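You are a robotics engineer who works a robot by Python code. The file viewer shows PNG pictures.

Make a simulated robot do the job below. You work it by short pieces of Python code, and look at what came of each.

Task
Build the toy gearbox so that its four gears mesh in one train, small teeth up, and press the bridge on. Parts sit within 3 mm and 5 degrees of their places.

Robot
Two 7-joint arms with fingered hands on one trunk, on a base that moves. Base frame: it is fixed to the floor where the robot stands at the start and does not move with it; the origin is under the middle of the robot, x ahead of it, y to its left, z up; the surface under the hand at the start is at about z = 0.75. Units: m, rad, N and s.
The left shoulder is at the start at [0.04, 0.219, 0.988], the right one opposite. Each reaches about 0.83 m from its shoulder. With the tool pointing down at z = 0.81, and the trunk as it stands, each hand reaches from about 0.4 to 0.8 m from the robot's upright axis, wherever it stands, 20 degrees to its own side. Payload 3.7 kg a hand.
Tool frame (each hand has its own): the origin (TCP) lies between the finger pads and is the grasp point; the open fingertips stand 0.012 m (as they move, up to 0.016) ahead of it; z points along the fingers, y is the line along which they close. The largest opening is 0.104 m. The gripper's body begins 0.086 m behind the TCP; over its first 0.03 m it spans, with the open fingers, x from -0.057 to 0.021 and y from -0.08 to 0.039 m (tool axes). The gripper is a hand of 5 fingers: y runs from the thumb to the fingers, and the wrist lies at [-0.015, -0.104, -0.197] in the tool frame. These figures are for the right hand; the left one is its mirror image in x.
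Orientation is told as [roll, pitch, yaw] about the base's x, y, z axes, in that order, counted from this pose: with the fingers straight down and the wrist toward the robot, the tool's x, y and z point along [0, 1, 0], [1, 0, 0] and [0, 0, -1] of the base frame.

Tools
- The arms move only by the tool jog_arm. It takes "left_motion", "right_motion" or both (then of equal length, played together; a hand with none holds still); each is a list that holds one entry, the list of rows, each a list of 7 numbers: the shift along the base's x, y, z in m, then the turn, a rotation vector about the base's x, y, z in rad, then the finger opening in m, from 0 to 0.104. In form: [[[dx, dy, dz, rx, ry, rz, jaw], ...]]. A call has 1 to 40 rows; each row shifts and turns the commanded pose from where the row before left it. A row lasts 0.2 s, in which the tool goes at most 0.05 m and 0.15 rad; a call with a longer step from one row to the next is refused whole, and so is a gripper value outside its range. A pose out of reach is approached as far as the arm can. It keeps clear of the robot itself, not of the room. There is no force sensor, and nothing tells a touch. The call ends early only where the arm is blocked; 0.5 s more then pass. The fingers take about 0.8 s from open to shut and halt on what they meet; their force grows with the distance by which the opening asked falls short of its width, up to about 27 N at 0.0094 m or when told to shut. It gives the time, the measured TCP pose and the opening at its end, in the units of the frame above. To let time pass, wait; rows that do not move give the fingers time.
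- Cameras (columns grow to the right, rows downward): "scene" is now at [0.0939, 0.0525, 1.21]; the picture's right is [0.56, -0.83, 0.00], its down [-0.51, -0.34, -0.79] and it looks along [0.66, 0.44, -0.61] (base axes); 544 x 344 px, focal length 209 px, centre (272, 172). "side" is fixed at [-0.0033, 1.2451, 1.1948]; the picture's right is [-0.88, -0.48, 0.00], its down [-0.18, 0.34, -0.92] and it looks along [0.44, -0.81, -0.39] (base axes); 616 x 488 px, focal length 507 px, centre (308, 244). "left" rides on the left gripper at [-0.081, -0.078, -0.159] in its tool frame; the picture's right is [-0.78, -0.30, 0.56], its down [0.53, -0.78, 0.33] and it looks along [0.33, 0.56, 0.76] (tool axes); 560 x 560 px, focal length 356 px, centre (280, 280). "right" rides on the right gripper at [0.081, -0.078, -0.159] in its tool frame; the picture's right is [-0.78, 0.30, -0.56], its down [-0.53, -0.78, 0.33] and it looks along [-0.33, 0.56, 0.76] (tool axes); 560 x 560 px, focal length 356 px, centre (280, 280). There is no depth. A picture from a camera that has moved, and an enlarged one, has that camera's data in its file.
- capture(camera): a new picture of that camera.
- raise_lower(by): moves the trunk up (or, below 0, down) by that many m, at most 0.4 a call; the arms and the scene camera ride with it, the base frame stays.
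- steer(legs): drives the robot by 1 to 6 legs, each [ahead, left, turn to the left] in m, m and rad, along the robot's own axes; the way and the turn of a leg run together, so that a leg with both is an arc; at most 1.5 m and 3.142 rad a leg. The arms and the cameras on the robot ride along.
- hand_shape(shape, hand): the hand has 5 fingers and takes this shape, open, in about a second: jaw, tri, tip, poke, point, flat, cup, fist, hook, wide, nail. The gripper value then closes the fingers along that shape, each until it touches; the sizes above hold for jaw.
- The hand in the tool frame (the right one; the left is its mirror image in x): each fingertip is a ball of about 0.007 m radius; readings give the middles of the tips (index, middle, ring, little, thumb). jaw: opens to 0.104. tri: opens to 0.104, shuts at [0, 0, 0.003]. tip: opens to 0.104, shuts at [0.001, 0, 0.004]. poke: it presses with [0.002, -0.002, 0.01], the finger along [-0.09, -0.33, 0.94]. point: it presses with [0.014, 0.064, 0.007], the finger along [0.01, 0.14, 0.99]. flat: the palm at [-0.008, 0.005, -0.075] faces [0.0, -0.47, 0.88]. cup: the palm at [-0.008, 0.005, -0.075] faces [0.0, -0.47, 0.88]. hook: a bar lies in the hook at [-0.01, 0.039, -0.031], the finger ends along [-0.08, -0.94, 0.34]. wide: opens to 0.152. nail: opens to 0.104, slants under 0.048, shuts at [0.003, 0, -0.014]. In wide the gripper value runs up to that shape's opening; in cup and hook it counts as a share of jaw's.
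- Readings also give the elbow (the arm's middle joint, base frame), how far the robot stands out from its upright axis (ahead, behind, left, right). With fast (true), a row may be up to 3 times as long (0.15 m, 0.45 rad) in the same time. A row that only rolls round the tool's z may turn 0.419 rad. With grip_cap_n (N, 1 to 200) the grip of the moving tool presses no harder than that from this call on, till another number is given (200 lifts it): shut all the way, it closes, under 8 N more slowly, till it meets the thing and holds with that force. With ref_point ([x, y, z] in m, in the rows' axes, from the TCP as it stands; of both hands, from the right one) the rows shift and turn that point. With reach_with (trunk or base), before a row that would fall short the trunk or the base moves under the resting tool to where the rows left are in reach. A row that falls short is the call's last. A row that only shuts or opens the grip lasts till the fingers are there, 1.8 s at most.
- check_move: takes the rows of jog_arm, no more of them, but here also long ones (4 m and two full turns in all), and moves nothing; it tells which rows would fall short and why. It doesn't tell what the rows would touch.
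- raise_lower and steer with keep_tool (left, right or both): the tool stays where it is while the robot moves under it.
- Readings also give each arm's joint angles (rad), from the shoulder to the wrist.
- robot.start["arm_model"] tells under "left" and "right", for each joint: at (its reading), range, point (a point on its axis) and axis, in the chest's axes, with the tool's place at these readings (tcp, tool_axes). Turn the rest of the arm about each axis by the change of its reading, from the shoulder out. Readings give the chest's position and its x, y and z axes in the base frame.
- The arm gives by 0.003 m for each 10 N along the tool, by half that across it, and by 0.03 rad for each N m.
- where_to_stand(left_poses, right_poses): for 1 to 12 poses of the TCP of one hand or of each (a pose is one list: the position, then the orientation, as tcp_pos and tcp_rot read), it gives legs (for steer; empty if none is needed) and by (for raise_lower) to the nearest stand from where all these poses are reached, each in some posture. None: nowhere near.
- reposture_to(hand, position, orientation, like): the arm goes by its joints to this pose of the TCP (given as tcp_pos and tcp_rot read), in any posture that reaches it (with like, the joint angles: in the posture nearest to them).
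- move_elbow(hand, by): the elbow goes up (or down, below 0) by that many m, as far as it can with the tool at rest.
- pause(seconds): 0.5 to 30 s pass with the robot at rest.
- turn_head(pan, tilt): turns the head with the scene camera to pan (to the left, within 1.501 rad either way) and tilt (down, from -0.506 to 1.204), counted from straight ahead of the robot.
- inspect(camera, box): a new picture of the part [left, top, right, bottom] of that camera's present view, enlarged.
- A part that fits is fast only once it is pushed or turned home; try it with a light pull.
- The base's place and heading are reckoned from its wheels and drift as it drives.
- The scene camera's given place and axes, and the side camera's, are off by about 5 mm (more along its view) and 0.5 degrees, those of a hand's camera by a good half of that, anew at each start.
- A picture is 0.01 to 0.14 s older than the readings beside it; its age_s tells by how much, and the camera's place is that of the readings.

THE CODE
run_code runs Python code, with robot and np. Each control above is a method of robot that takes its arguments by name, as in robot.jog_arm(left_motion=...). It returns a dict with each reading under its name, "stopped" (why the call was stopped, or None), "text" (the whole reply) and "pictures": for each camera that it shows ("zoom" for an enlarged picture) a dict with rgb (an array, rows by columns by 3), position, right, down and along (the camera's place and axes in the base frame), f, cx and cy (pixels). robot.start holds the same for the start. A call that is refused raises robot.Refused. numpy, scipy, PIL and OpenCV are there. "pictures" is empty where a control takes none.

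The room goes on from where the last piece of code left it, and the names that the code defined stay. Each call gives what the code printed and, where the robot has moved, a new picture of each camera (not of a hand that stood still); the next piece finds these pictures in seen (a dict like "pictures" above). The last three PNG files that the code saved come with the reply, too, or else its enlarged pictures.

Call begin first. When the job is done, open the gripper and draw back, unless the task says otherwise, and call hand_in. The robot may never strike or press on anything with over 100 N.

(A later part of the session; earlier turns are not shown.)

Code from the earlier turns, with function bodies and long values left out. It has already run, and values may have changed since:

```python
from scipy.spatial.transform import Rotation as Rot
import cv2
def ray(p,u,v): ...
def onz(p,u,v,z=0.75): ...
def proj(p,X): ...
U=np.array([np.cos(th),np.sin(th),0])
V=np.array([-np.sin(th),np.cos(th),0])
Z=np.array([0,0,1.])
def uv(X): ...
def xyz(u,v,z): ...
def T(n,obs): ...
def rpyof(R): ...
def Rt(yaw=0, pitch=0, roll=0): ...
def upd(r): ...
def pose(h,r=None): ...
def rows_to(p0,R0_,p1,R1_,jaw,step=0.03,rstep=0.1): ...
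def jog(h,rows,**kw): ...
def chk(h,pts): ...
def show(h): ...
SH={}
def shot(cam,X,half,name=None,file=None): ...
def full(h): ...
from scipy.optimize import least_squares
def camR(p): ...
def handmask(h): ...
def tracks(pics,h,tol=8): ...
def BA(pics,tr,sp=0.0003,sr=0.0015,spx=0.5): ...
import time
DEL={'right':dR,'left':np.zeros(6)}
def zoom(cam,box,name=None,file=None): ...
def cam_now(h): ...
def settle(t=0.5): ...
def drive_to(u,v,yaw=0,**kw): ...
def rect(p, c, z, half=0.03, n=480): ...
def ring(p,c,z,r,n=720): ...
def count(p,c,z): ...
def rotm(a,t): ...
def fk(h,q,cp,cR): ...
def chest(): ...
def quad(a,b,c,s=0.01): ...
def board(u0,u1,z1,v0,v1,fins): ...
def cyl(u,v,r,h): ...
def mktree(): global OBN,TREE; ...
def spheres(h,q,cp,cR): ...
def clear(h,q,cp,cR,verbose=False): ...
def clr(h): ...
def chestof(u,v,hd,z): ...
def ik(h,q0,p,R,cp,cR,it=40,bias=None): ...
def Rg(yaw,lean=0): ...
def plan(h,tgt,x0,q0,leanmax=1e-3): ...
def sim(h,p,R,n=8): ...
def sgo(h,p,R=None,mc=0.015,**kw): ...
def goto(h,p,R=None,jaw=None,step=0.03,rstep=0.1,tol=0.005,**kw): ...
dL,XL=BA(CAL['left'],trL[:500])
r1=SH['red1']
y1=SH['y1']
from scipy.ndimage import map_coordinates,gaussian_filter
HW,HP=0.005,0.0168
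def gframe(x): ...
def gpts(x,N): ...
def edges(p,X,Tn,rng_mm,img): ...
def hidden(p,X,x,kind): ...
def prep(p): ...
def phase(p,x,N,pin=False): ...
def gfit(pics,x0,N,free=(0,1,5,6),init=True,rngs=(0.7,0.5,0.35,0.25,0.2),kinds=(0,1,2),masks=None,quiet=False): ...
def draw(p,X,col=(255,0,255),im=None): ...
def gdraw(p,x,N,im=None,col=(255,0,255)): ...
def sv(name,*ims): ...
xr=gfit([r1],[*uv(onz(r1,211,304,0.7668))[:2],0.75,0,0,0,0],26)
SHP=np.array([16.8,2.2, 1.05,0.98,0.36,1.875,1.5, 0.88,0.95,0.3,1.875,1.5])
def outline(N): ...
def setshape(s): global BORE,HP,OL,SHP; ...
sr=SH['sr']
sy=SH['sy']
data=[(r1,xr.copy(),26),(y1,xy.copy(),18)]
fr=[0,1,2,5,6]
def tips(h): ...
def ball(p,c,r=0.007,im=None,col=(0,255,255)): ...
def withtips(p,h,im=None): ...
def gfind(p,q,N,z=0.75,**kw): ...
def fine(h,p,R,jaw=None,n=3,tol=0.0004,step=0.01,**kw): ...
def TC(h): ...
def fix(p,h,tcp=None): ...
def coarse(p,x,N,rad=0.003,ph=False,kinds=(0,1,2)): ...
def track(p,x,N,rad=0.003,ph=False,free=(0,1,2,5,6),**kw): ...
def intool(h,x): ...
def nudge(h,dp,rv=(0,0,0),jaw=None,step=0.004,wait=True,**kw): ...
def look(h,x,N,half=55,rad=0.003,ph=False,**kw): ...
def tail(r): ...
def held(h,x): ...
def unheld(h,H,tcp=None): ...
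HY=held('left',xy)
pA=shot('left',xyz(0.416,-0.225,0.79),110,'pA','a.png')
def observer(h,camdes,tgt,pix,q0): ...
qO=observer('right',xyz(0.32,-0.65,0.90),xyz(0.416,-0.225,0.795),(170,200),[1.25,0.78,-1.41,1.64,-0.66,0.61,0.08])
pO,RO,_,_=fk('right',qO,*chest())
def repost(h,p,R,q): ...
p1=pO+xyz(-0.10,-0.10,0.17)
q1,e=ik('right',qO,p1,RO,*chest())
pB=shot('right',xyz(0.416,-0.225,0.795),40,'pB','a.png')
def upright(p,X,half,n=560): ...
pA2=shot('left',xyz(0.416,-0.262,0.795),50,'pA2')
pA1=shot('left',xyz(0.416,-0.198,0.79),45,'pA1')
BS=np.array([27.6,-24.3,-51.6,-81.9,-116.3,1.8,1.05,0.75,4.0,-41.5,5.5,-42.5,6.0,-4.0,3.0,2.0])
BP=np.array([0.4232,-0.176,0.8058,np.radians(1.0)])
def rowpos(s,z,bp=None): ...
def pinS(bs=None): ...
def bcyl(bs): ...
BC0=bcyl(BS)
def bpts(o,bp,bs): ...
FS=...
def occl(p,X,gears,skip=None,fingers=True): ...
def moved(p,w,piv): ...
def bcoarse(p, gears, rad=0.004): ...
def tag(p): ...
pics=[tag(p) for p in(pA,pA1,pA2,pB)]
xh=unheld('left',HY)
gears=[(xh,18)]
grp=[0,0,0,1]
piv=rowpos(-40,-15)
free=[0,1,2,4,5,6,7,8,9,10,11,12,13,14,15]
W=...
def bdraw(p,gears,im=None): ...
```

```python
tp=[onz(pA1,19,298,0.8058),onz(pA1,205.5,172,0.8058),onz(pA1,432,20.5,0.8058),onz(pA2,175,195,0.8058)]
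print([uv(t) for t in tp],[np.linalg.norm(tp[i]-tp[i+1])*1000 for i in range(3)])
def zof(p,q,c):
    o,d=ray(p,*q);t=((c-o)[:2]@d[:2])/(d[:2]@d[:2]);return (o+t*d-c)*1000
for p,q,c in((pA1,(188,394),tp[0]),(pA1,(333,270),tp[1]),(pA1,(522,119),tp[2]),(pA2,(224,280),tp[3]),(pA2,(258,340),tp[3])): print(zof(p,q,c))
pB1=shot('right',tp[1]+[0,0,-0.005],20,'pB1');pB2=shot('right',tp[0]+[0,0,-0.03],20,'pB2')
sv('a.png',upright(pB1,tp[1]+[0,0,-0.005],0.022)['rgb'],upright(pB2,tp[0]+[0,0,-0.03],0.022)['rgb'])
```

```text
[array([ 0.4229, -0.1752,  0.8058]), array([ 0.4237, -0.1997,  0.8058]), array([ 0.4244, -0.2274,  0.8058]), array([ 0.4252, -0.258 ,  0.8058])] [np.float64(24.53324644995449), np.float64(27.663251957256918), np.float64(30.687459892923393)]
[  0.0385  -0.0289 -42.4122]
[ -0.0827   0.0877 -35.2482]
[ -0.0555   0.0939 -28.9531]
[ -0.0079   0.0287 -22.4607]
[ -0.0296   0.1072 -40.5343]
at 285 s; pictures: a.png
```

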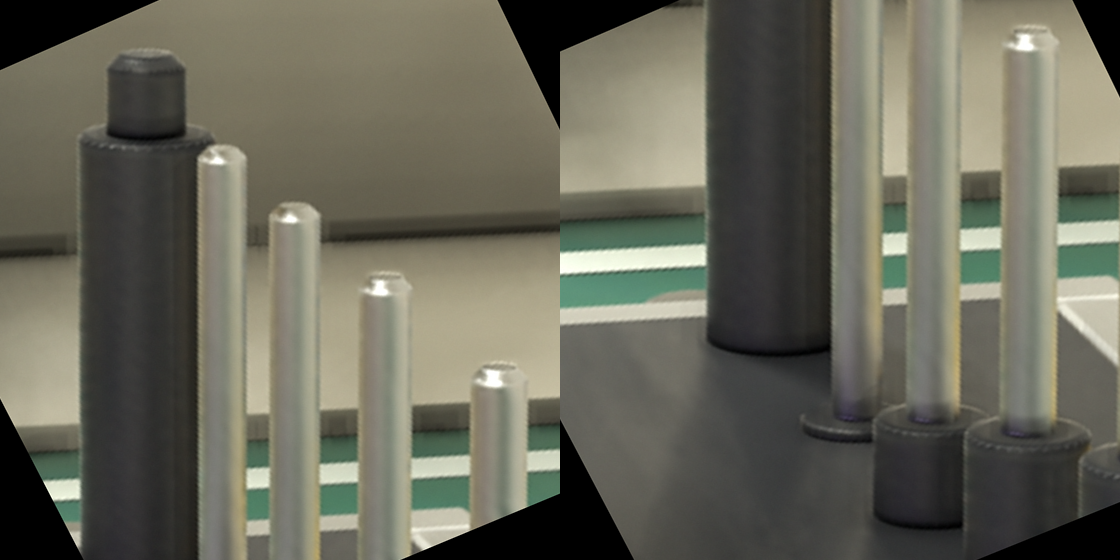

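```python
BS=np.array([27.6,-24.3,-51.65,-82.0,-116.3,1.8,1.05,0.9,4.1,-41.0,6.2,-41.8,5.9,-3.5,3.3,3.0]);BC0=bcyl(BS)
BP=np.array([0.4226,-0.1754,0.8075,np.radians(1.6)])
def bpts(o,bp,bs,steep=None,ww=False):
    X=[];Tn=[];Wt=[]
    if steep is None: steep=(o[2]-bp[2])>0.6*np.linalg.norm((o-rowpos(-40,0))[:2])
    for (s,r,z0,z1),c0 in zip(bcyl(bs),BC0):
        c=rowpos(s,0,bp);d=(o-c)[:2];D=np.linalg.norm(d);a0=np.arctan2(d[1],d[0]);da=np.arccos(min(0.99,r/1000/D))
        n=int((c0[3]-c0[2])/1.5);ispin=c0[1]<2.5
        def pt(a,r,z):
            a,z=np.broadcast_arrays(a,z);return c+np.c_[r*np.cos(a),r*np.sin(a),z]/1000
        if n>=2:
            zz=np.linspace(z0+0.8,z1-0.8,n)
            for sg in(1,-1): X.append(pt(a0+sg*da,r,zz));Tn.append(np.tile(Z,(n,1)));Wt+=[0.35 if (ispin and steep) else 1]*n
        rings=[]
        if c0[1]>3.5 and n>=2: rings=[(a0+np.linspace(-1.2,1.2,9),r,z0,1),(a0+np.pi+np.linspace(-1.3,1.3,10),r,z1,0.5)]
        elif ispin: rings=[(a0+np.linspace(0,2*np.pi,16,endpoint=False),r,z1,2)] if steep else [(a0+np.pi+np.linspace(-0.8,0.8,5),bs[6],0,1)]
        elif c0[1]<3.5 and not steep: rings=[(a0+np.pi+np.linspace(-0.8,0.8,6),r-1,bs[15],1)]
        for a,rr,z,w in rings: X.append(pt(a,rr,z));Tn.append(np.c_[-np.sin(a),np.cos(a),0*a]);Wt+=[w]*len(a)
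    return (np.vstack(X),np.vstack(Tn),np.array(Wt)) if ww else (np.vstack(X),np.vstack(Tn))
pics=[tag(p) for p in(pA,pA1,pA2,pB,pB1,pB2)];grp=[0,0,0,1,1,1];W=np.zeros((2,6));piv=rowpos(-40,-15)
W[1,:3]=bcoarse(pB,gears);W[0,:3]=bcoarse(pA1,gears);print(W)
free=[0,4,5,7,8,9,10,11,12,13,14,15]
for rg in(0.7,0.5,0.4,0.3,0.25,0.2):
    E=[]
    for p,g_ in zip(pics,grp):
        pm=moved(p,W[g_],piv);X,Tn,wt=bpts(pm['position'],BP,BS,ww=True);q,n,w,sc=edges(pm,X,Tn,rg,prep(p));E.append((q,n,wt*w*~occl(pm,X,gears),sc))
    def res(z):
        bs=BS.copy();bs[free]+=z[12:];o=[]
        for p,g_,(q,n,w,sc) in zip(pics,grp,E):
            pm=moved(p,W[g_]+z[6*g_:6*g_+6]*1e-3,piv);o.append(((proj(pm,bpts(pm['position'],BP,bs)[0])-q)*n).sum(1)/sc*w)
        return np.concatenate(o+[((W.ravel()*1e3+z[:12])/np.tile([2,2,2,3,3,6],2))*0.03,(bs[free]-BS[free])*0.02])
    s=least_squares(res,np.zeros(12+len(free)),loss='cauchy',f_scale=rg/4,max_nfev=12);W+=s.x[:12].reshape(2,6)*1e-3;BS[free]+=s.x[12:]
    print(BS.round(2),np.median(np.abs(s.fun[s.fun!=0])).round(3))
print(W*1000)
sv('a.png',bdraw(moved(pB1,W[1],piv),gears),bdraw(moved(pB,W[1],piv),gears))
sv('b.png',bdraw(moved(pA1,W[0],piv),gears),bdraw(moved(pA2,W[0],piv),gears))
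```

```text
[[ 0.0002  0.0004  0.0004  0.      0.      0.    ]
 [-0.0013 -0.0002  0.001   0.      0.      0.    ]]
[  27.66  -24.3   -51.65  -82.   -116.11    1.99    1.05    1.06    4.25  -42.04    6.39  -42.63    5.9    -4.31    3.33    2.94] 0.087
[  27.68  -24.3   -51.65  -82.   -116.16    2.01    1.05    1.18    4.35  -42.57    6.52  -43.16    5.93   -4.47    3.37    3.08] 0.063
[  27.69  -24.3   -51.65  -82.   -116.19    2.02    1.05    1.32    4.41  -42.63    6.54  -43.19    5.94   -4.48    3.34    3.13] 0.058
[  27.75  -24.3   -51.65  -82.   -116.1     2.02    1.05    1.08    4.43  -42.53    6.53  -43.1     5.9    -4.47    3.33    3.11] 0.05
[  27.66  -24.3   -51.65  -82.   -116.16    2.02    1.05    1.19    4.45  -42.63    6.55  -43.18    5.94   -4.47    3.35    3.13] 0.051
[  27.8   -24.3   -51.65  -82.   -116.09    2.03    1.05    1.19    4.46  -42.64    6.55  -43.2     5.9    -4.52    3.33    3.1 ] 0.045
[[ 0.4962  0.7031 -0.9543  3.8237 -2.3344  4.2979]
 [-1.0931 -3.0621  1.2931 -0.8388 -0.7986  2.3672]]
at 285 s; pictures: a.png, b.png
```

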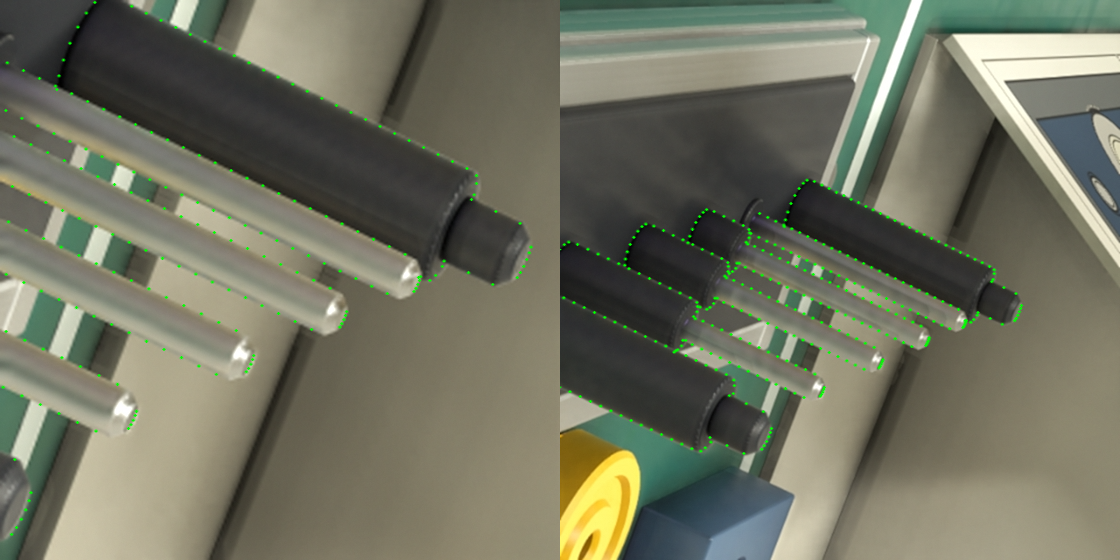

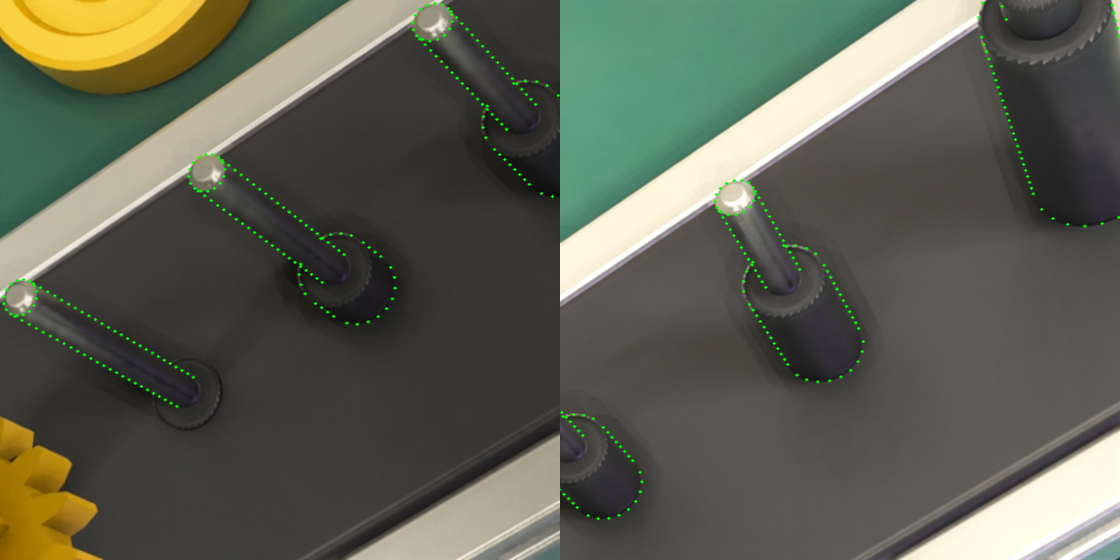

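```python
BS[[0,4,5,7,8,9,10,11,12,13,14,15]]=[27.7,-116.15,2.0,1.15,4.45,-42.6,6.53,-43.15,5.93,-4.5,3.35,3.1]
BP[:3]-=uv(W[0,:3])
def seat(k): return BP[2]+(BS[9]+k*BS[10])/1000
def pinuv(k): return uv(rowpos(pinS()[k],0))
PLACED=[]   # [x,N] of the gears on their pins
def sfit(pics,grp,gears,gfree,W,rngs=(0.6,0.45,0.35,0.25,0.2)):
    gears=[(np.array(x,float),N) for x,N in gears];W=W.copy();piv=rowpos(-40,-15);ng=len(W)
    idx=np.cumsum([6*ng]+[len(f) for f in gfree])
    for rg in rngs:
        E=[]
        for p,g_ in zip(pics,grp):
            pm=moved(p,W[g_],piv);X,Tn,wt=bpts(pm['position'],BP,BS,ww=True);q,n,w,sc=edges(pm,X,Tn,rg,prep(p));w=wt*w*~occl(pm,X,gears);m=w>0
            e=[(X[m],q[m],n[m],w[m],sc)]
            for k,(x,N) in enumerate(gears):
                X,Tn,kind=gpts(x,N);q,n,w,sc=edges(pm,X,Tn,rg,prep(p));w=w*~hidden(pm,X,x,kind)*~occl(pm,X,gears,k)
                el=np.arcsin((pm['position'][2]-x[2]-0.01)/np.linalg.norm(pm['position']-xyz(*x[:3])))
                if el<0.45:
                    v=pm['position']-xyz(*x[:3]);v[2]=0;v/=np.linalg.norm(v);w=w*(np.abs(Tn@v)<0.93)*0.7
                m=w>0;e.append((m,q[m],n[m],w[m],sc))
            E.append(e)
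        def res(z,parts=False):
            G=[]
            for k,(x,N) in enumerate(gears):
                y=x.copy();y[list(gfree[k])]+=z[idx[k]:idx[k+1]]*1e-3;G.append(gpts(y,N)[0])
            o=[]
            for p,g_,e in zip(pics,grp,E):
                pm=moved(p,W[g_]+z[6*g_:6*g_+6]*1e-3,piv)
                for k,(X,q,n,w,sc) in enumerate(e): o.append(((proj(pm,X if k==0 else G[k-1][X])-q)*n).sum(1)/sc*w)
            if parts: return o
            return np.concatenate(o+[((W.ravel()*1e3+z[:6*ng])/np.tile([3,3,3,2.5,2.5,6],ng))*0.06,z[6*ng:]*1e-4])
        s=least_squares(res,np.zeros(idx[-1]),loss='cauchy',f_scale=rg/4,max_nfev=10,x_scale='jac');o=res(s.x,True)
        W+=s.x[:6*ng].reshape(ng,6)*1e-3
        for k,(x,N) in enumerate(gears): x[list(gfree[k])]+=s.x[idx[k]:idx[k+1]]*1e-3
    info=' '.join('%d:%.2f'%(len(a),np.median(np.abs(a))) for a in o if len(a)>10)
    return gears,W,[moved(p,W[g_],piv) for p,g_ in zip(pics,grp)],info
WC=np.zeros((2,6));WC[1]=W[1]-np.r_[W[0,:3],0,0,0]
def measure(k,N,H,file='a.png',search=0.003):
    global WC,MP
    x=unheld('left',H);c=xyz(*x[:3]);piv=rowpos(-40,-15)
    l1=tag(shot('left',c+0.01*Z,50));x=track(l1,x,N,rad=0.001,free=range(7),quiet=True,masks=[lambda p,X:~occl(p,X,[])]);H=held('left',x)
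    l2=tag(shot('left',rowpos(pinS()[k]-(30 if k<3 else 10),-22),85))
    r1=tag(shot('right',(c+0.01*Z+rowpos(pinS()[k],-5))/2,28));r2=tag(shot('right',rowpos(-40,-18),42))
    gs=[(a,b) for a,b in PLACED]+[(x,N)]
    W=WC.copy();W[0]=0
    W[0,:3]+=bcoarse(l2,gs,search);W[1,:3]+=bcoarse(moved(r2,W[1],piv),gs,0.002)
    x=x.copy();x[:3]+=uv(W[0,:3]);gs[-1]=(x,N);gf=[(0,1,5,6)]*len(PLACED)+[range(7)]
    gs,Wl,pm,info0=sfit([l1,l2],[0,0],gs,gf,W[:1],rngs=(0.7,0.5,0.35,0.25));W[0]=Wl[0];x0=gs[-1][0].copy()
    gs,W,pm,info=sfit([l1,l2,r1,r2],[0,0,1,1],gs,gf,W);WC=W;MP=pm;x=gs[-1][0]
    for a,b in zip(PLACED,gs): a[0]=b[0]
    e=(x[:3]-pinuv(k))*1000
    print('off pin %d: du %.2f dv %.2f  over tip %.2f over seat %.2f tilt %s | left only %s | in tool %s'%(k+1,*e,(x[2]-seat(k))*1000,np.degrees(x[3:5]).round(2),((x0[:3]-pinuv(k))*1000).round(2),(H[0]*1000).round(2)));print('   ',info)
    if file:
        ims=[]
        for p in(pm[0],pm[1],upright(pm[2],(xyz(*x[:3])+0.008*Z+rowpos(pinS()[k],-5))/2,0.032)):
            p['ltcp']=pm[0]['ltcp'];im=bdraw(p,gs)
            for j,(y,n_) in enumerate(gs):
                X,Tn,kind=gpts(y,n_);im=draw(p,X[~hidden(p,X,y,kind)&~occl(p,X,gs,j)],(255,0,255),im)
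            ims.append(im)
        sv(file,*ims)
    return x,H
def correct(x,k,dz=0,dyaw=0,gain=1.0,tilt=True):
    c=xyz(*x[:3]);rv=(-(x[3]*U+x[4]*V) if tilt else np.zeros(3))+dyaw*Z;t=pinuv(k)
    P0=c-pose('left')[1]@HH[0];dp=gain*xyz(t[0]-x[0],t[1]-x[1],0)+dz*Z-np.cross(rv,c-P0)
    return nudge('left',dp,rv,step=0.002)
HH=HY
def levelR(H,yaw):
    R=Rt(yaw);n=R@H[1][:,2];ax=np.cross(n,Z);return Rot.from_rotvec(ax/np.linalg.norm(ax)*np.arcsin(np.linalg.norm(ax))).as_matrix()@R
R=levelR(HH,-30);sgo('left',rowpos(0,14)-R@HH[0],R,step=0.015);settle();show('left');clr('left')
t0=time.time();x,HH=measure(0,18,HH);print(time.time()-t0)
```

```text
left uvz [ 0.4205 -0.1747  0.8378] rpy [  1.4  -2.4 -29.9] w 0.0135 q [1.597, 0.888, -1.887, 1.566, 1.415, -0.599, 0.223] elbow [0.0891 0.0399 1.1151]
clear 0.063 hand-capb; wall 0.423 hand
off pin 1: du -0.11 dv 0.05  over tip 13.66 over seat 56.26 tilt [ 0.32 -0.1 ] | left only [ 0.14 -0.07 13.43] | in tool [ 0.18  0.07 15.5 ]
    66:0.03 163:0.04 308:0.04 161:0.05 123:0.04 121:0.06 359:0.07 94:0.10
9.091230392456055
at 287 s; pictures: scene, left, side, a.png
```

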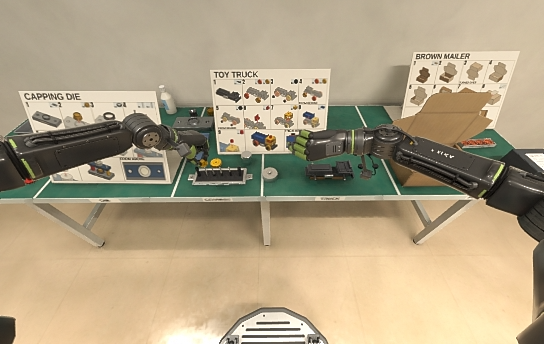

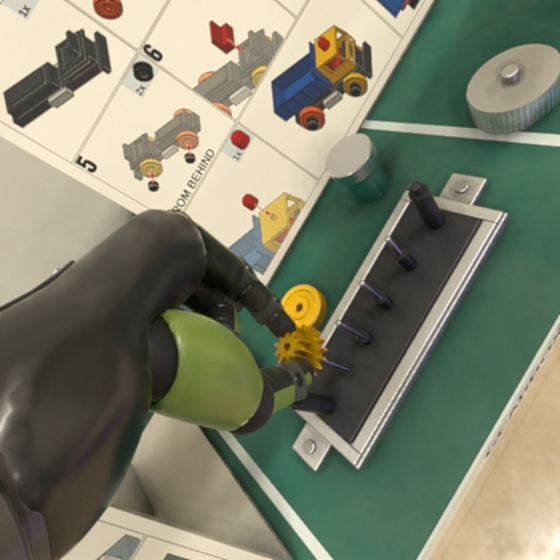

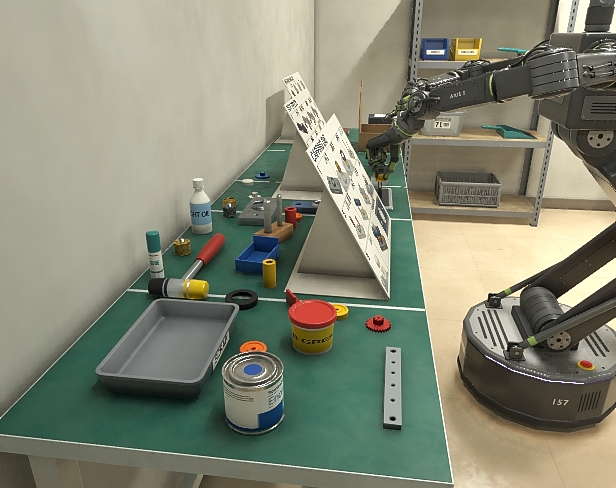

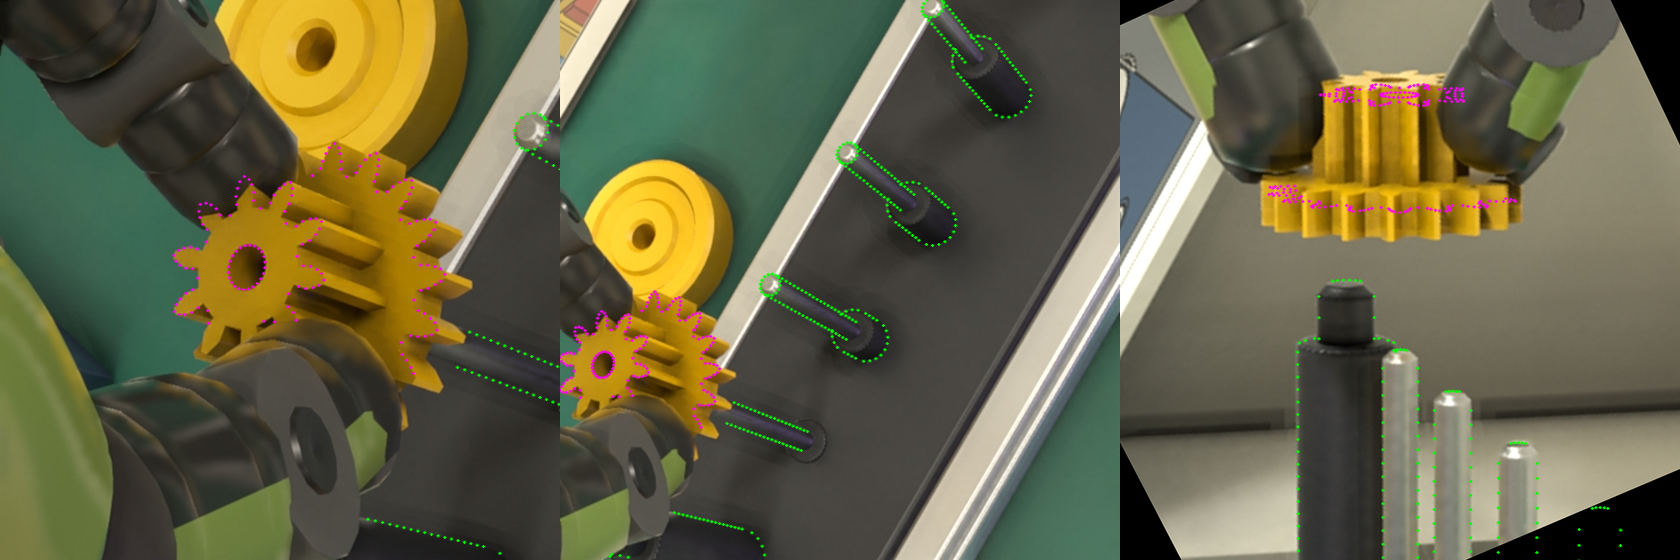

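```python
data=[(r1,xr.copy(),26),(y1,gfind(y1,(204,355),18),18),(sr,data[2][1],26),(sy,data[3][1],18),(SH['blue1'],data[4][1],30),(SH['white1'],data[5][1],22)]
data=[(p,gfit([p],x,N,free=fr,init=False,quiet=True),N) for p,x,N in data]
for rg in(0.3,0.25,0.2,0.2):
    E=[]
    for p,x,N in data:
        X,Tn,kind=gpts(x,N);q,n,w,sc=edges(p,X,Tn,rg,prep(p));E.append((q,n,w*~hidden(p,X,x,kind),sc))
    s0=SHP.copy()
    def res(z):
        setshape(s0+z[:12]);o=[]
        for k,((p,x,N),(q,n,w,sc)) in enumerate(zip(data,E)):
            y=x.copy();y[fr]+=z[12+5*k:17+5*k]*1e-3;o.append(((proj(p,gpts(y,N)[0])-q)*n).sum(1)/sc*w)
        return np.concatenate(o+[np.full(40,(SHP[5]-1.875)*1),np.full(40,(SHP[6]-SHP[11])*1)])
    s=least_squares(res,np.zeros(12+5*len(data)),loss='soft_l1',f_scale=rg/4,x_scale='jac',max_nfev=25);res(s.x)
    for k,(p,x,N) in enumerate(data): x[fr]+=s.x[12+5*k:17+5*k]*1e-3
    print(SHP.round(3),np.median(np.abs(s.fun[s.fun!=0])),[round(d[1][2],4) for d in data])
DEL['left']=np.r_[-0.0018,-0.00026,0.0060,dL[3:]]
x,HH=measure(0,18,HH,search=0.004);print(WC*1000)
```

```text
gear N=18 uvz [0.8356 0.58   0.7488] tilt [0. 0.] ph 5.49 19.45  med 0.027 mm inl 271/282
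[15.966  2.091  1.304  1.015  0.351  1.831  1.372  0.92   1.048  0.304  1.85   1.381] 0.027347428442745632 [np.float64(0.7503), np.float64(0.752), np.float64(0.748), np.float64(0.7492), np.float64(0.7493), np.float64(0.7497)]
[15.962  2.09   1.308  1.005  0.356  1.836  1.364  0.925  1.042  0.31   1.852  1.375] 0.02823821851666613 [np.float64(0.7505), np.float64(0.7522), np.float64(0.7482), np.float64(0.7493), np.float64(0.7494), np.float64(0.75)]
[15.959  2.09   1.308  1.004  0.356  1.839  1.361  0.923  1.042  0.309  1.853  1.371] 0.028262302694742603 [np.float64(0.7505), np.float64(0.7522), np.float64(0.7482), np.float64(0.7494), np.float64(0.7495), np.float64(0.7501)]
[15.959  2.09   1.308  1.004  0.355  1.839  1.36   0.923  1.042  0.31   1.853  1.371] 0.028314865941289638 [np.float64(0.7505), np.float64(0.7522), np.float64(0.7482), np.float64(0.7494), np.float64(0.7495), np.float64(0.7501)]
off pin 1: du -1.18 dv -0.43  over tip 15.43 over seat 58.03 tilt [-0.16 -0.87] | left only [-0.56 -0.32 14.51] | in tool [ 0.31  0.69 15.89]
    64:0.04 160:0.04 303:0.04 161:0.04 123:0.04 157:0.03 360:0.07 88:0.06
[[-0.004  -1.6066  1.068  -1.9464 -4.903  -2.179 ]
 [-1.5087 -3.1995  2.1131  0.5995 -3.4643  3.3592]]
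at 287 s; pictures: a.png
```

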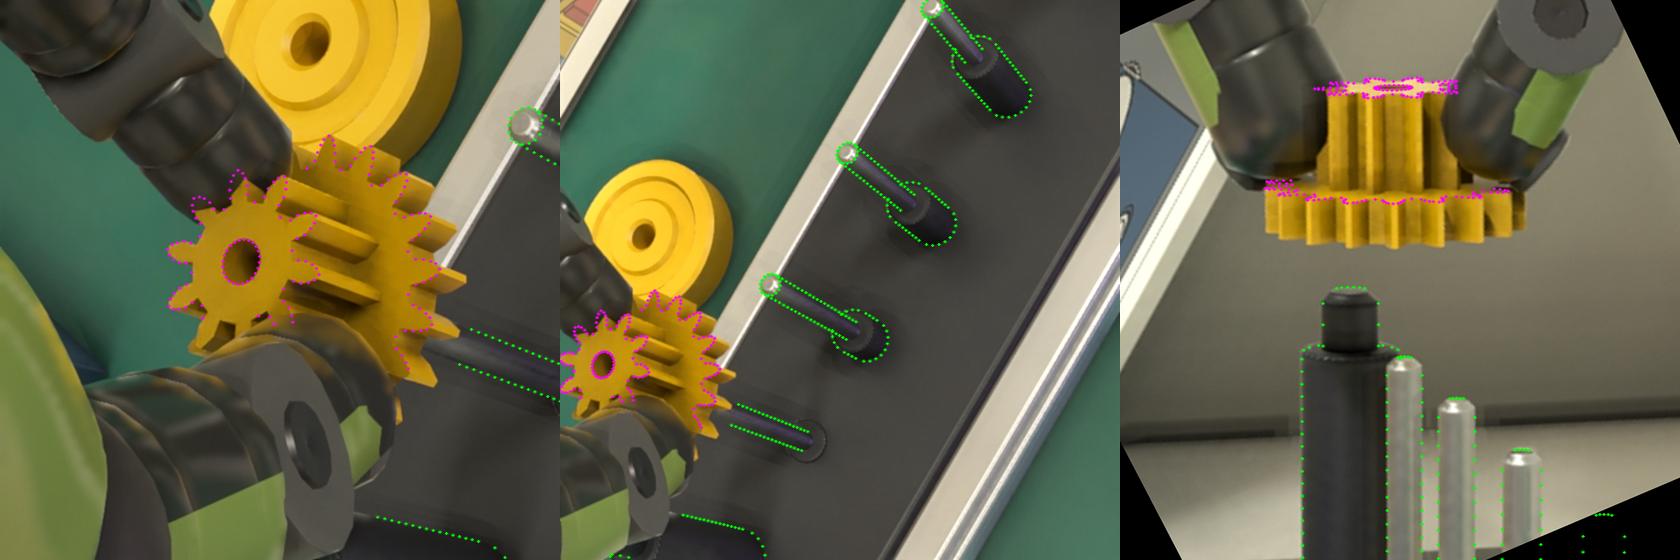

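```python
x[3:5]*=0.5
correct(x,0,dz=-0.013)
x,HH=measure(0,18,HH)
```

```text
off pin 1: du -0.70 dv -0.35  over tip 2.65 over seat 45.25 tilt [ 0.41 -0.49] | left only [-0.34 -0.35  2.01] | in tool [ 0.6   0.47 15.44]
    70:0.03 157:0.04 257:0.05 162:0.04 138:0.04 146:0.03 336:0.06 148:0.05
at 290 s; pictures: scene, left, side, a.png
```

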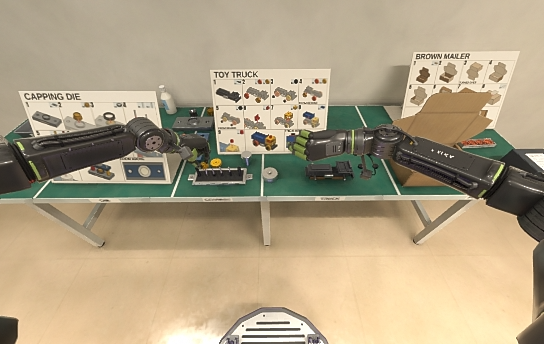

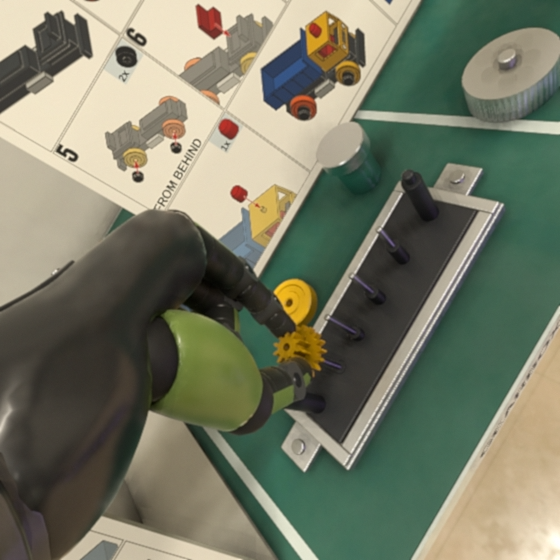

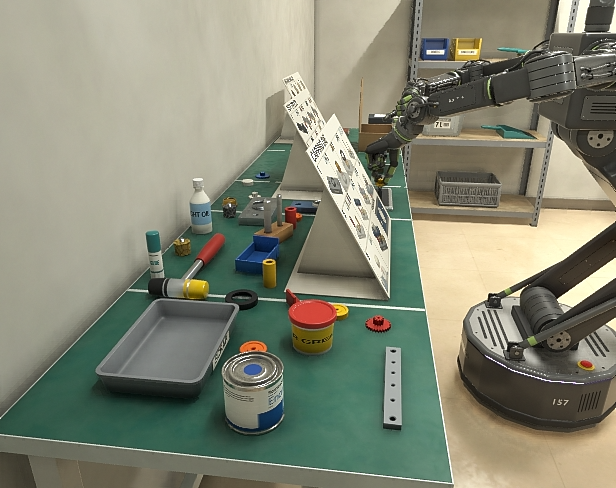

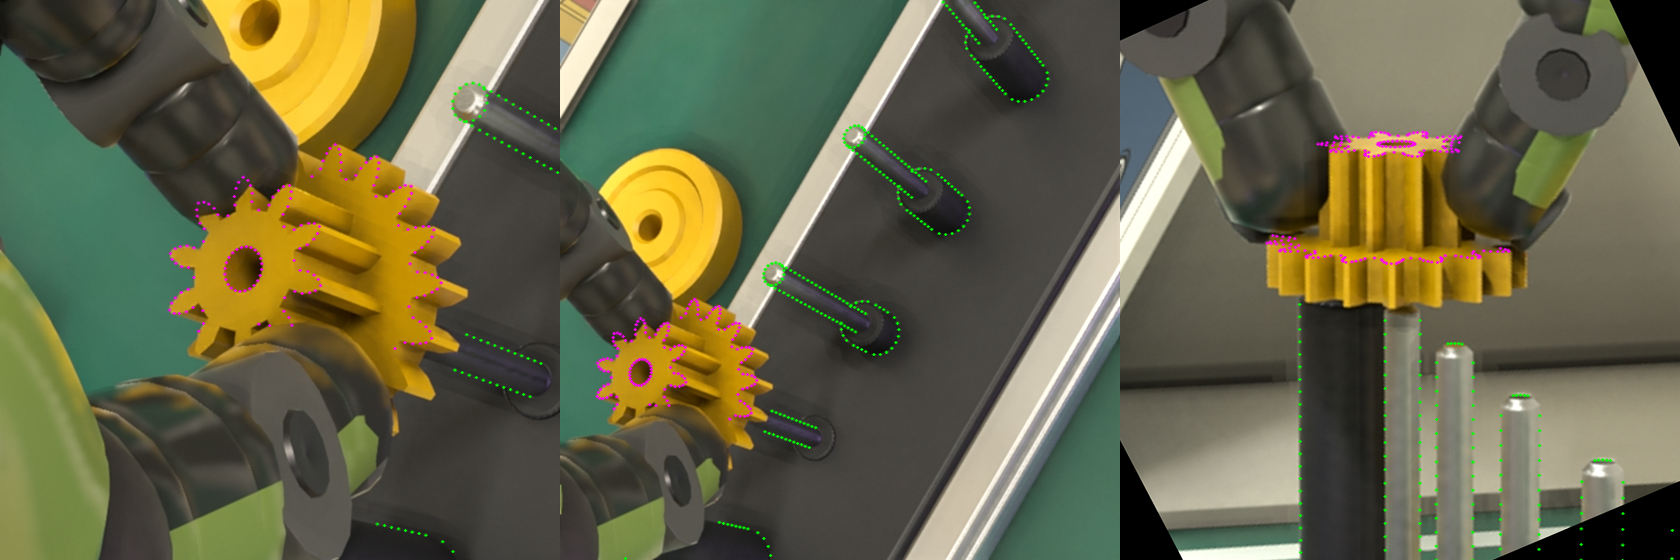

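```python
correct(x,0,dz=-0.0014,tilt=False)
x,HH=measure(0,18,HH,file=None)
if np.hypot(*(x[:2]-pinuv(0)[:2]))>0.0003:
    correct(x,0,dz=-0.0003,tilt=False);x,HH=measure(0,18,HH,file=None)
if np.hypot(*(x[:2]-pinuv(0)[:2]))<0.00045:
    correct(x,0,dz=-0.004,tilt=False);x,HH=measure(0,18,HH)
```

```text
off pin 1: du 0.24 dv -0.21  over tip 2.34 over seat 44.94 tilt [ 0.3  -0.42] | left only [ 0.59 -0.2   1.81] | in tool [ 0.61  0.49 15.47]
    67:0.03 156:0.04 260:0.04 161:0.04 129:0.04 151:0.03 336:0.07 149:0.06
off pin 1: du -0.16 dv -0.69  over tip 1.97 over seat 44.57 tilt [-0.61 -0.18] | left only [ 0.28 -0.67  1.2 ] | in tool [-0.24  0.5  15.56]
    67:0.03 162:0.04 262:0.05 169:0.04 127:0.04 152:0.04 332:0.06 153:0.05
at 292 s; pictures: scene, side, 371_zoom.png, 373_zoom.png, 375_zoom.png
```

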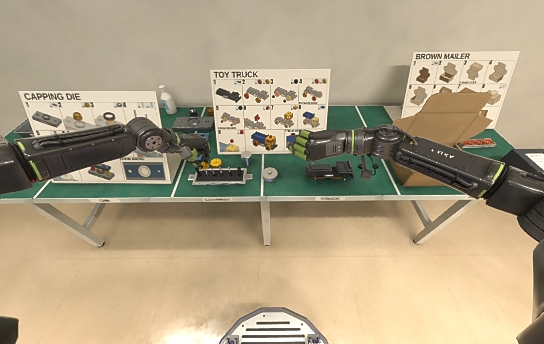

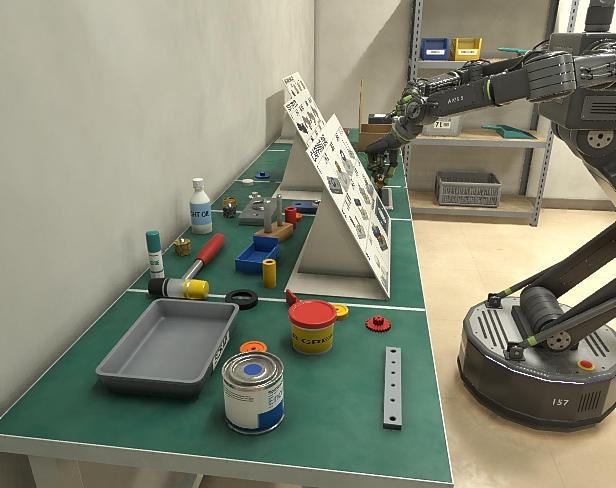

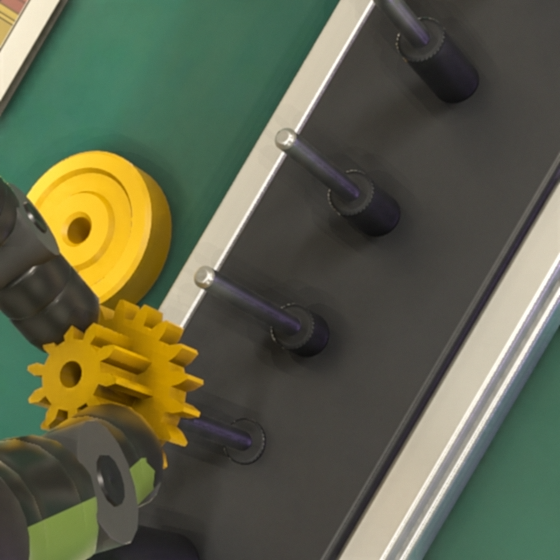

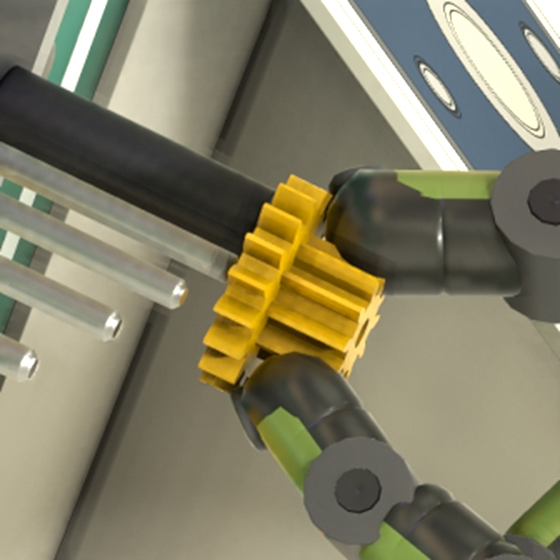

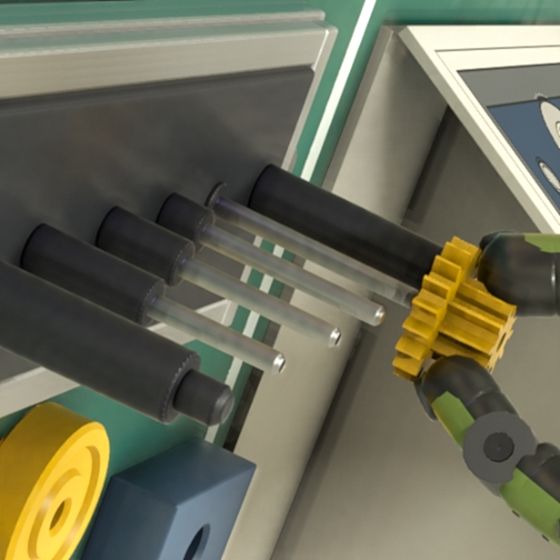

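```python
correct(x,0,dz=-0.0008,tilt=False,gain=0.7)
x,HH=measure(0,18,HH,file=None)
if np.hypot(*(x[:2]-pinuv(0)[:2]))<0.0006:
    correct(x,0,dz=-0.004,tilt=False,gain=0.7);x,HH=measure(0,18,HH)
```

```text
off pin 1: du -0.18 dv -0.19  over tip 0.83 over seat 43.43 tilt [-0.71 -0.21] | left only [ 0.2  -0.19  0.18] | in tool [-0.28  0.47 15.52]
    66:0.03 162:0.04 258:0.05 167:0.05 133:0.04 154:0.04 330:0.07 155:0.05
off pin 1: du -0.04 dv 0.16  over tip -4.05 over seat 38.55 tilt [-1.55  0.55] | left only [ 0.23  0.19 -4.49] | in tool [ 0.06  0.52 15.55]
    65:0.02 159:0.03 248:0.04 164:0.04 142:0.04 155:0.03 322:0.07 157:0.06
at 294 s; pictures: scene, left, side, a.png
```

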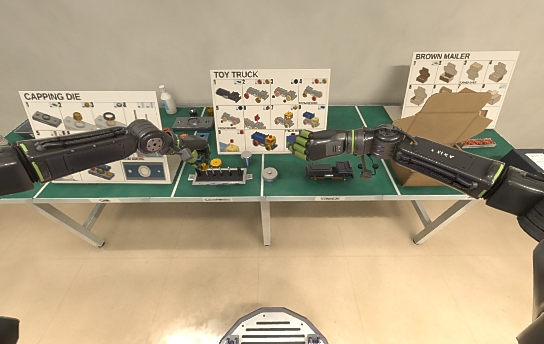

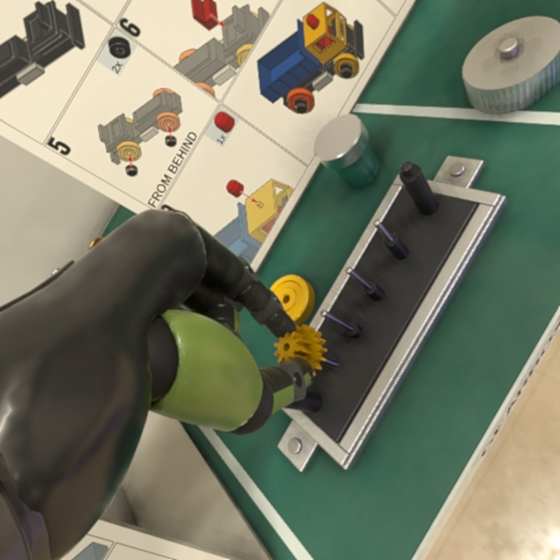

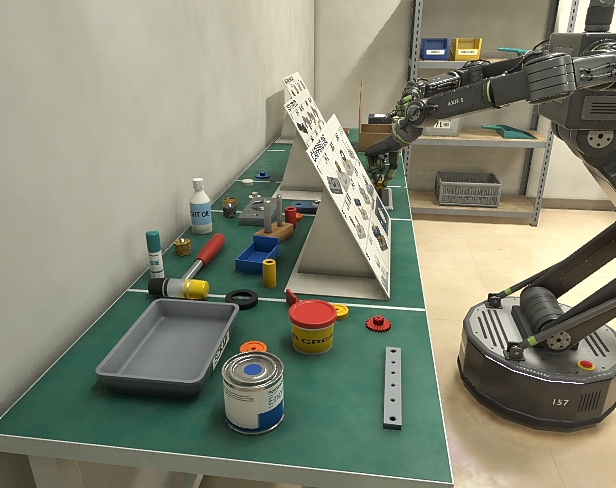

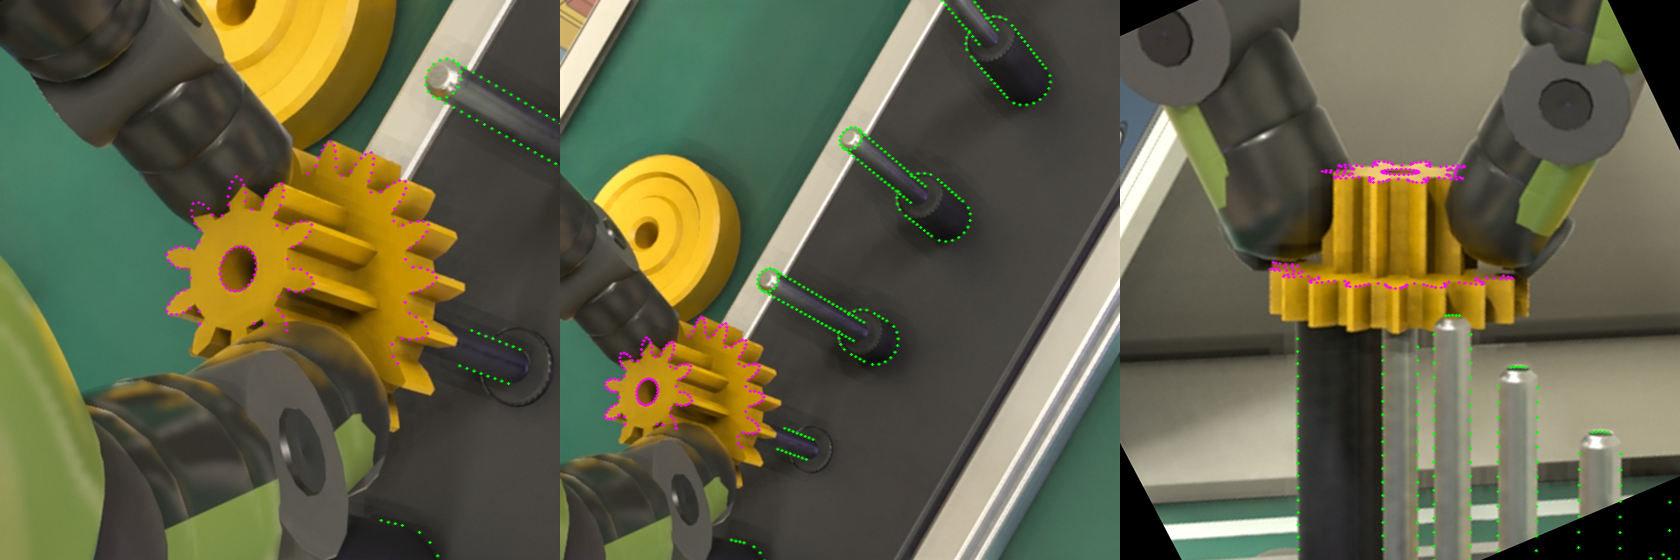

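```python
def slide(x,k,dz,dyaw=0):
    c,R=gframe(x);g=c+R[:,2]*0.013;e=rowpos(pinS()[k],0)-g;e[2]=0
    return nudge('left',0.8*e+dz*Z,dyaw*Z,step=0.002)
for dz in(-0.005,-0.008,-0.010):
    z0=x[2];slide(x,0,dz);x,HH=measure(0,18,HH)
    if abs(x[2]-z0-dz)>0.0016: print('lag');break
```

```text
off pin 1: du 0.05 dv 0.09  over tip -8.50 over seat 34.10 tilt [-0.91  0.21] | left only [ 0.24  0.08 -8.8 ] | in tool [ 0.17  0.55 15.57]
    72:0.03 158:0.04 236:0.04 162:0.04 150:0.05 153:0.03 313:0.07 153:0.05
off pin 1: du -0.07 dv -0.07  over tip -16.84 over seat 25.76 tilt [ 0.33 -0.37] | left only [ -0.01  -0.17 -17.06] | in tool [ 0.37  0.61 15.83]
    69:0.02 164:0.04 211:0.05 167:0.05 174:0.05 137:0.03 309:0.07 135:0.05
off pin 1: du -0.01 dv 0.18  over tip -26.16 over seat 16.44 tilt [-0.16 -0.06] | left only [  0.38   0.15 -26.85] | in tool [ 0.28  0.76 16.02]
    95:0.03 150:0.05 233:0.04 154:0.05 201:0.05 111:0.03 308:0.08 112:0.04
at 300 s; pictures: scene, left, side, a.png
```

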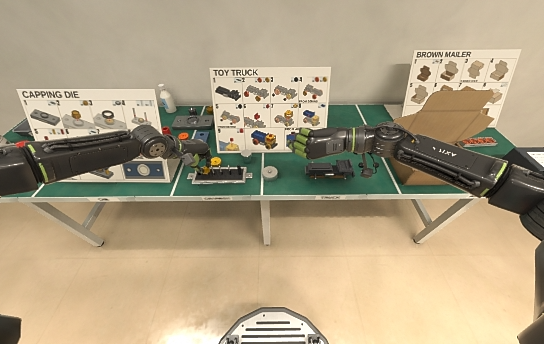

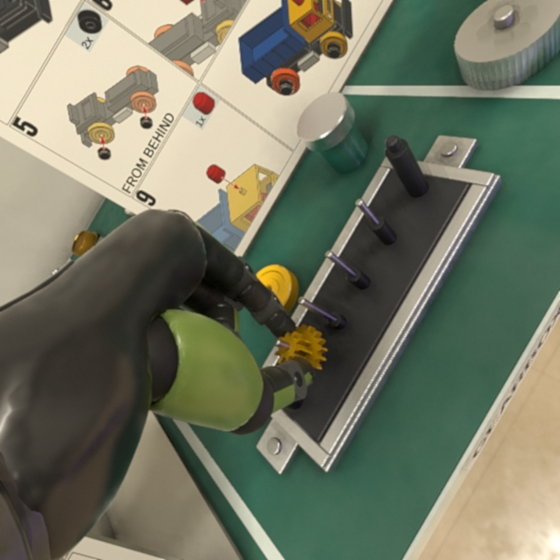

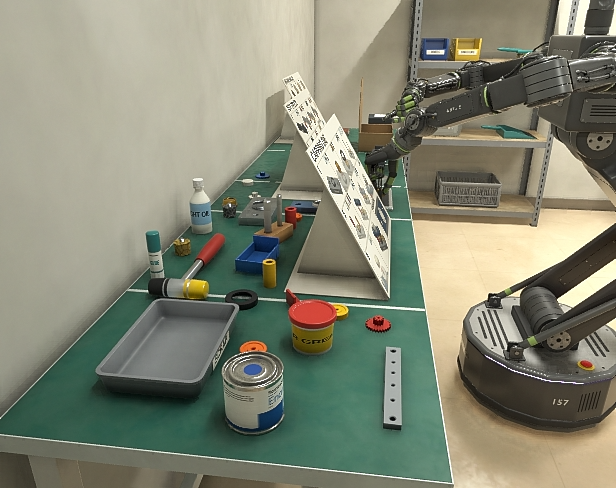

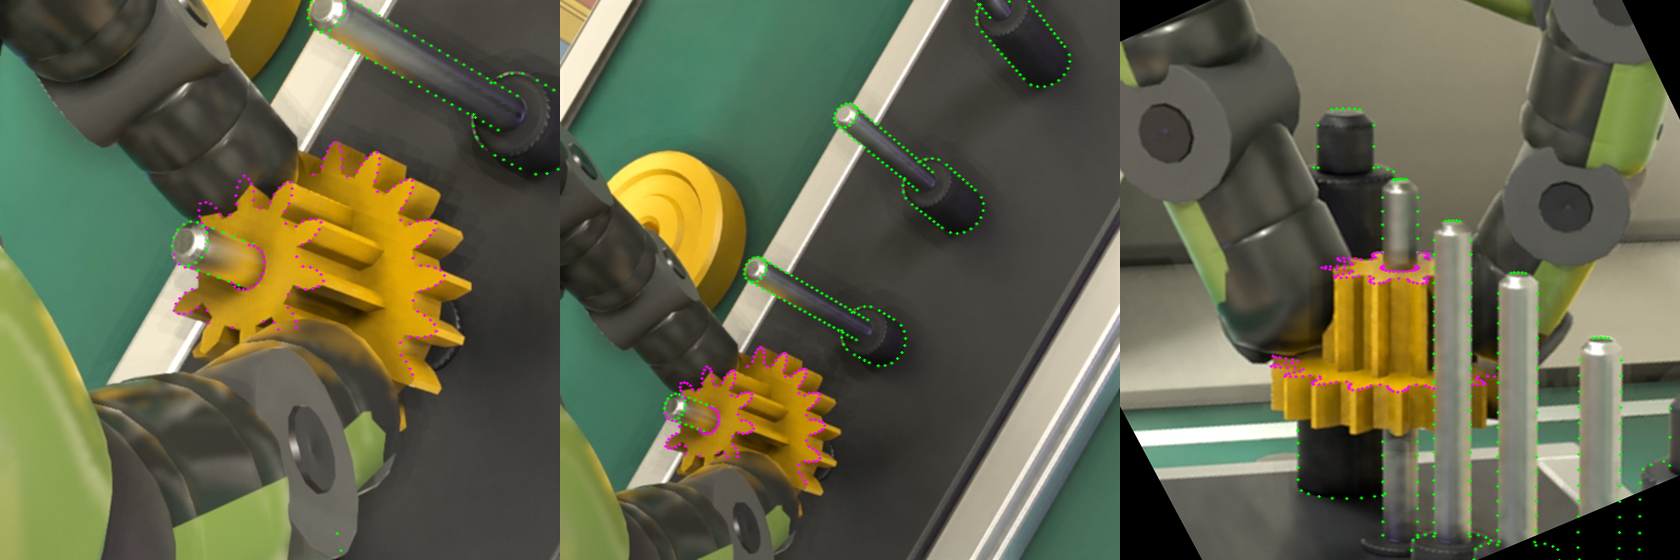

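```python
slide(x,0,-0.009);x,HH=measure(0,18,HH,file=None)
slide(x,0,-(x[2]-seat(0))+0.0002);x,HH=measure(0,18,HH)
pr=shot('right',rowpos(0,-10),50);sv('b.png',upright(pr,rowpos(0,-10),0.05)['rgb'])
```

```text
off pin 1: du 0.21 dv -0.08  over tip -35.49 over seat 7.11 tilt [ 0.03 -0.13] | left only [  0.12  -0.18 -35.52] | in tool [ 0.18  0.58 15.65]
    101:0.03 147:0.04 235:0.04 149:0.05 212:0.04 108:0.03 296:0.08 109:0.04
off pin 1: du 0.17 dv 0.17  over tip -42.12 over seat 0.48 tilt [ 0.05 -0.19] | left only [  0.12   0.08 -42.06] | in tool [ 0.05  0.46 15.38]
    98:0.02 151:0.04 242:0.03 152:0.05 237:0.05 110:0.03 305:0.06 112:0.04
at 303 s; pictures: scene, left, side, a.png, b.png
```

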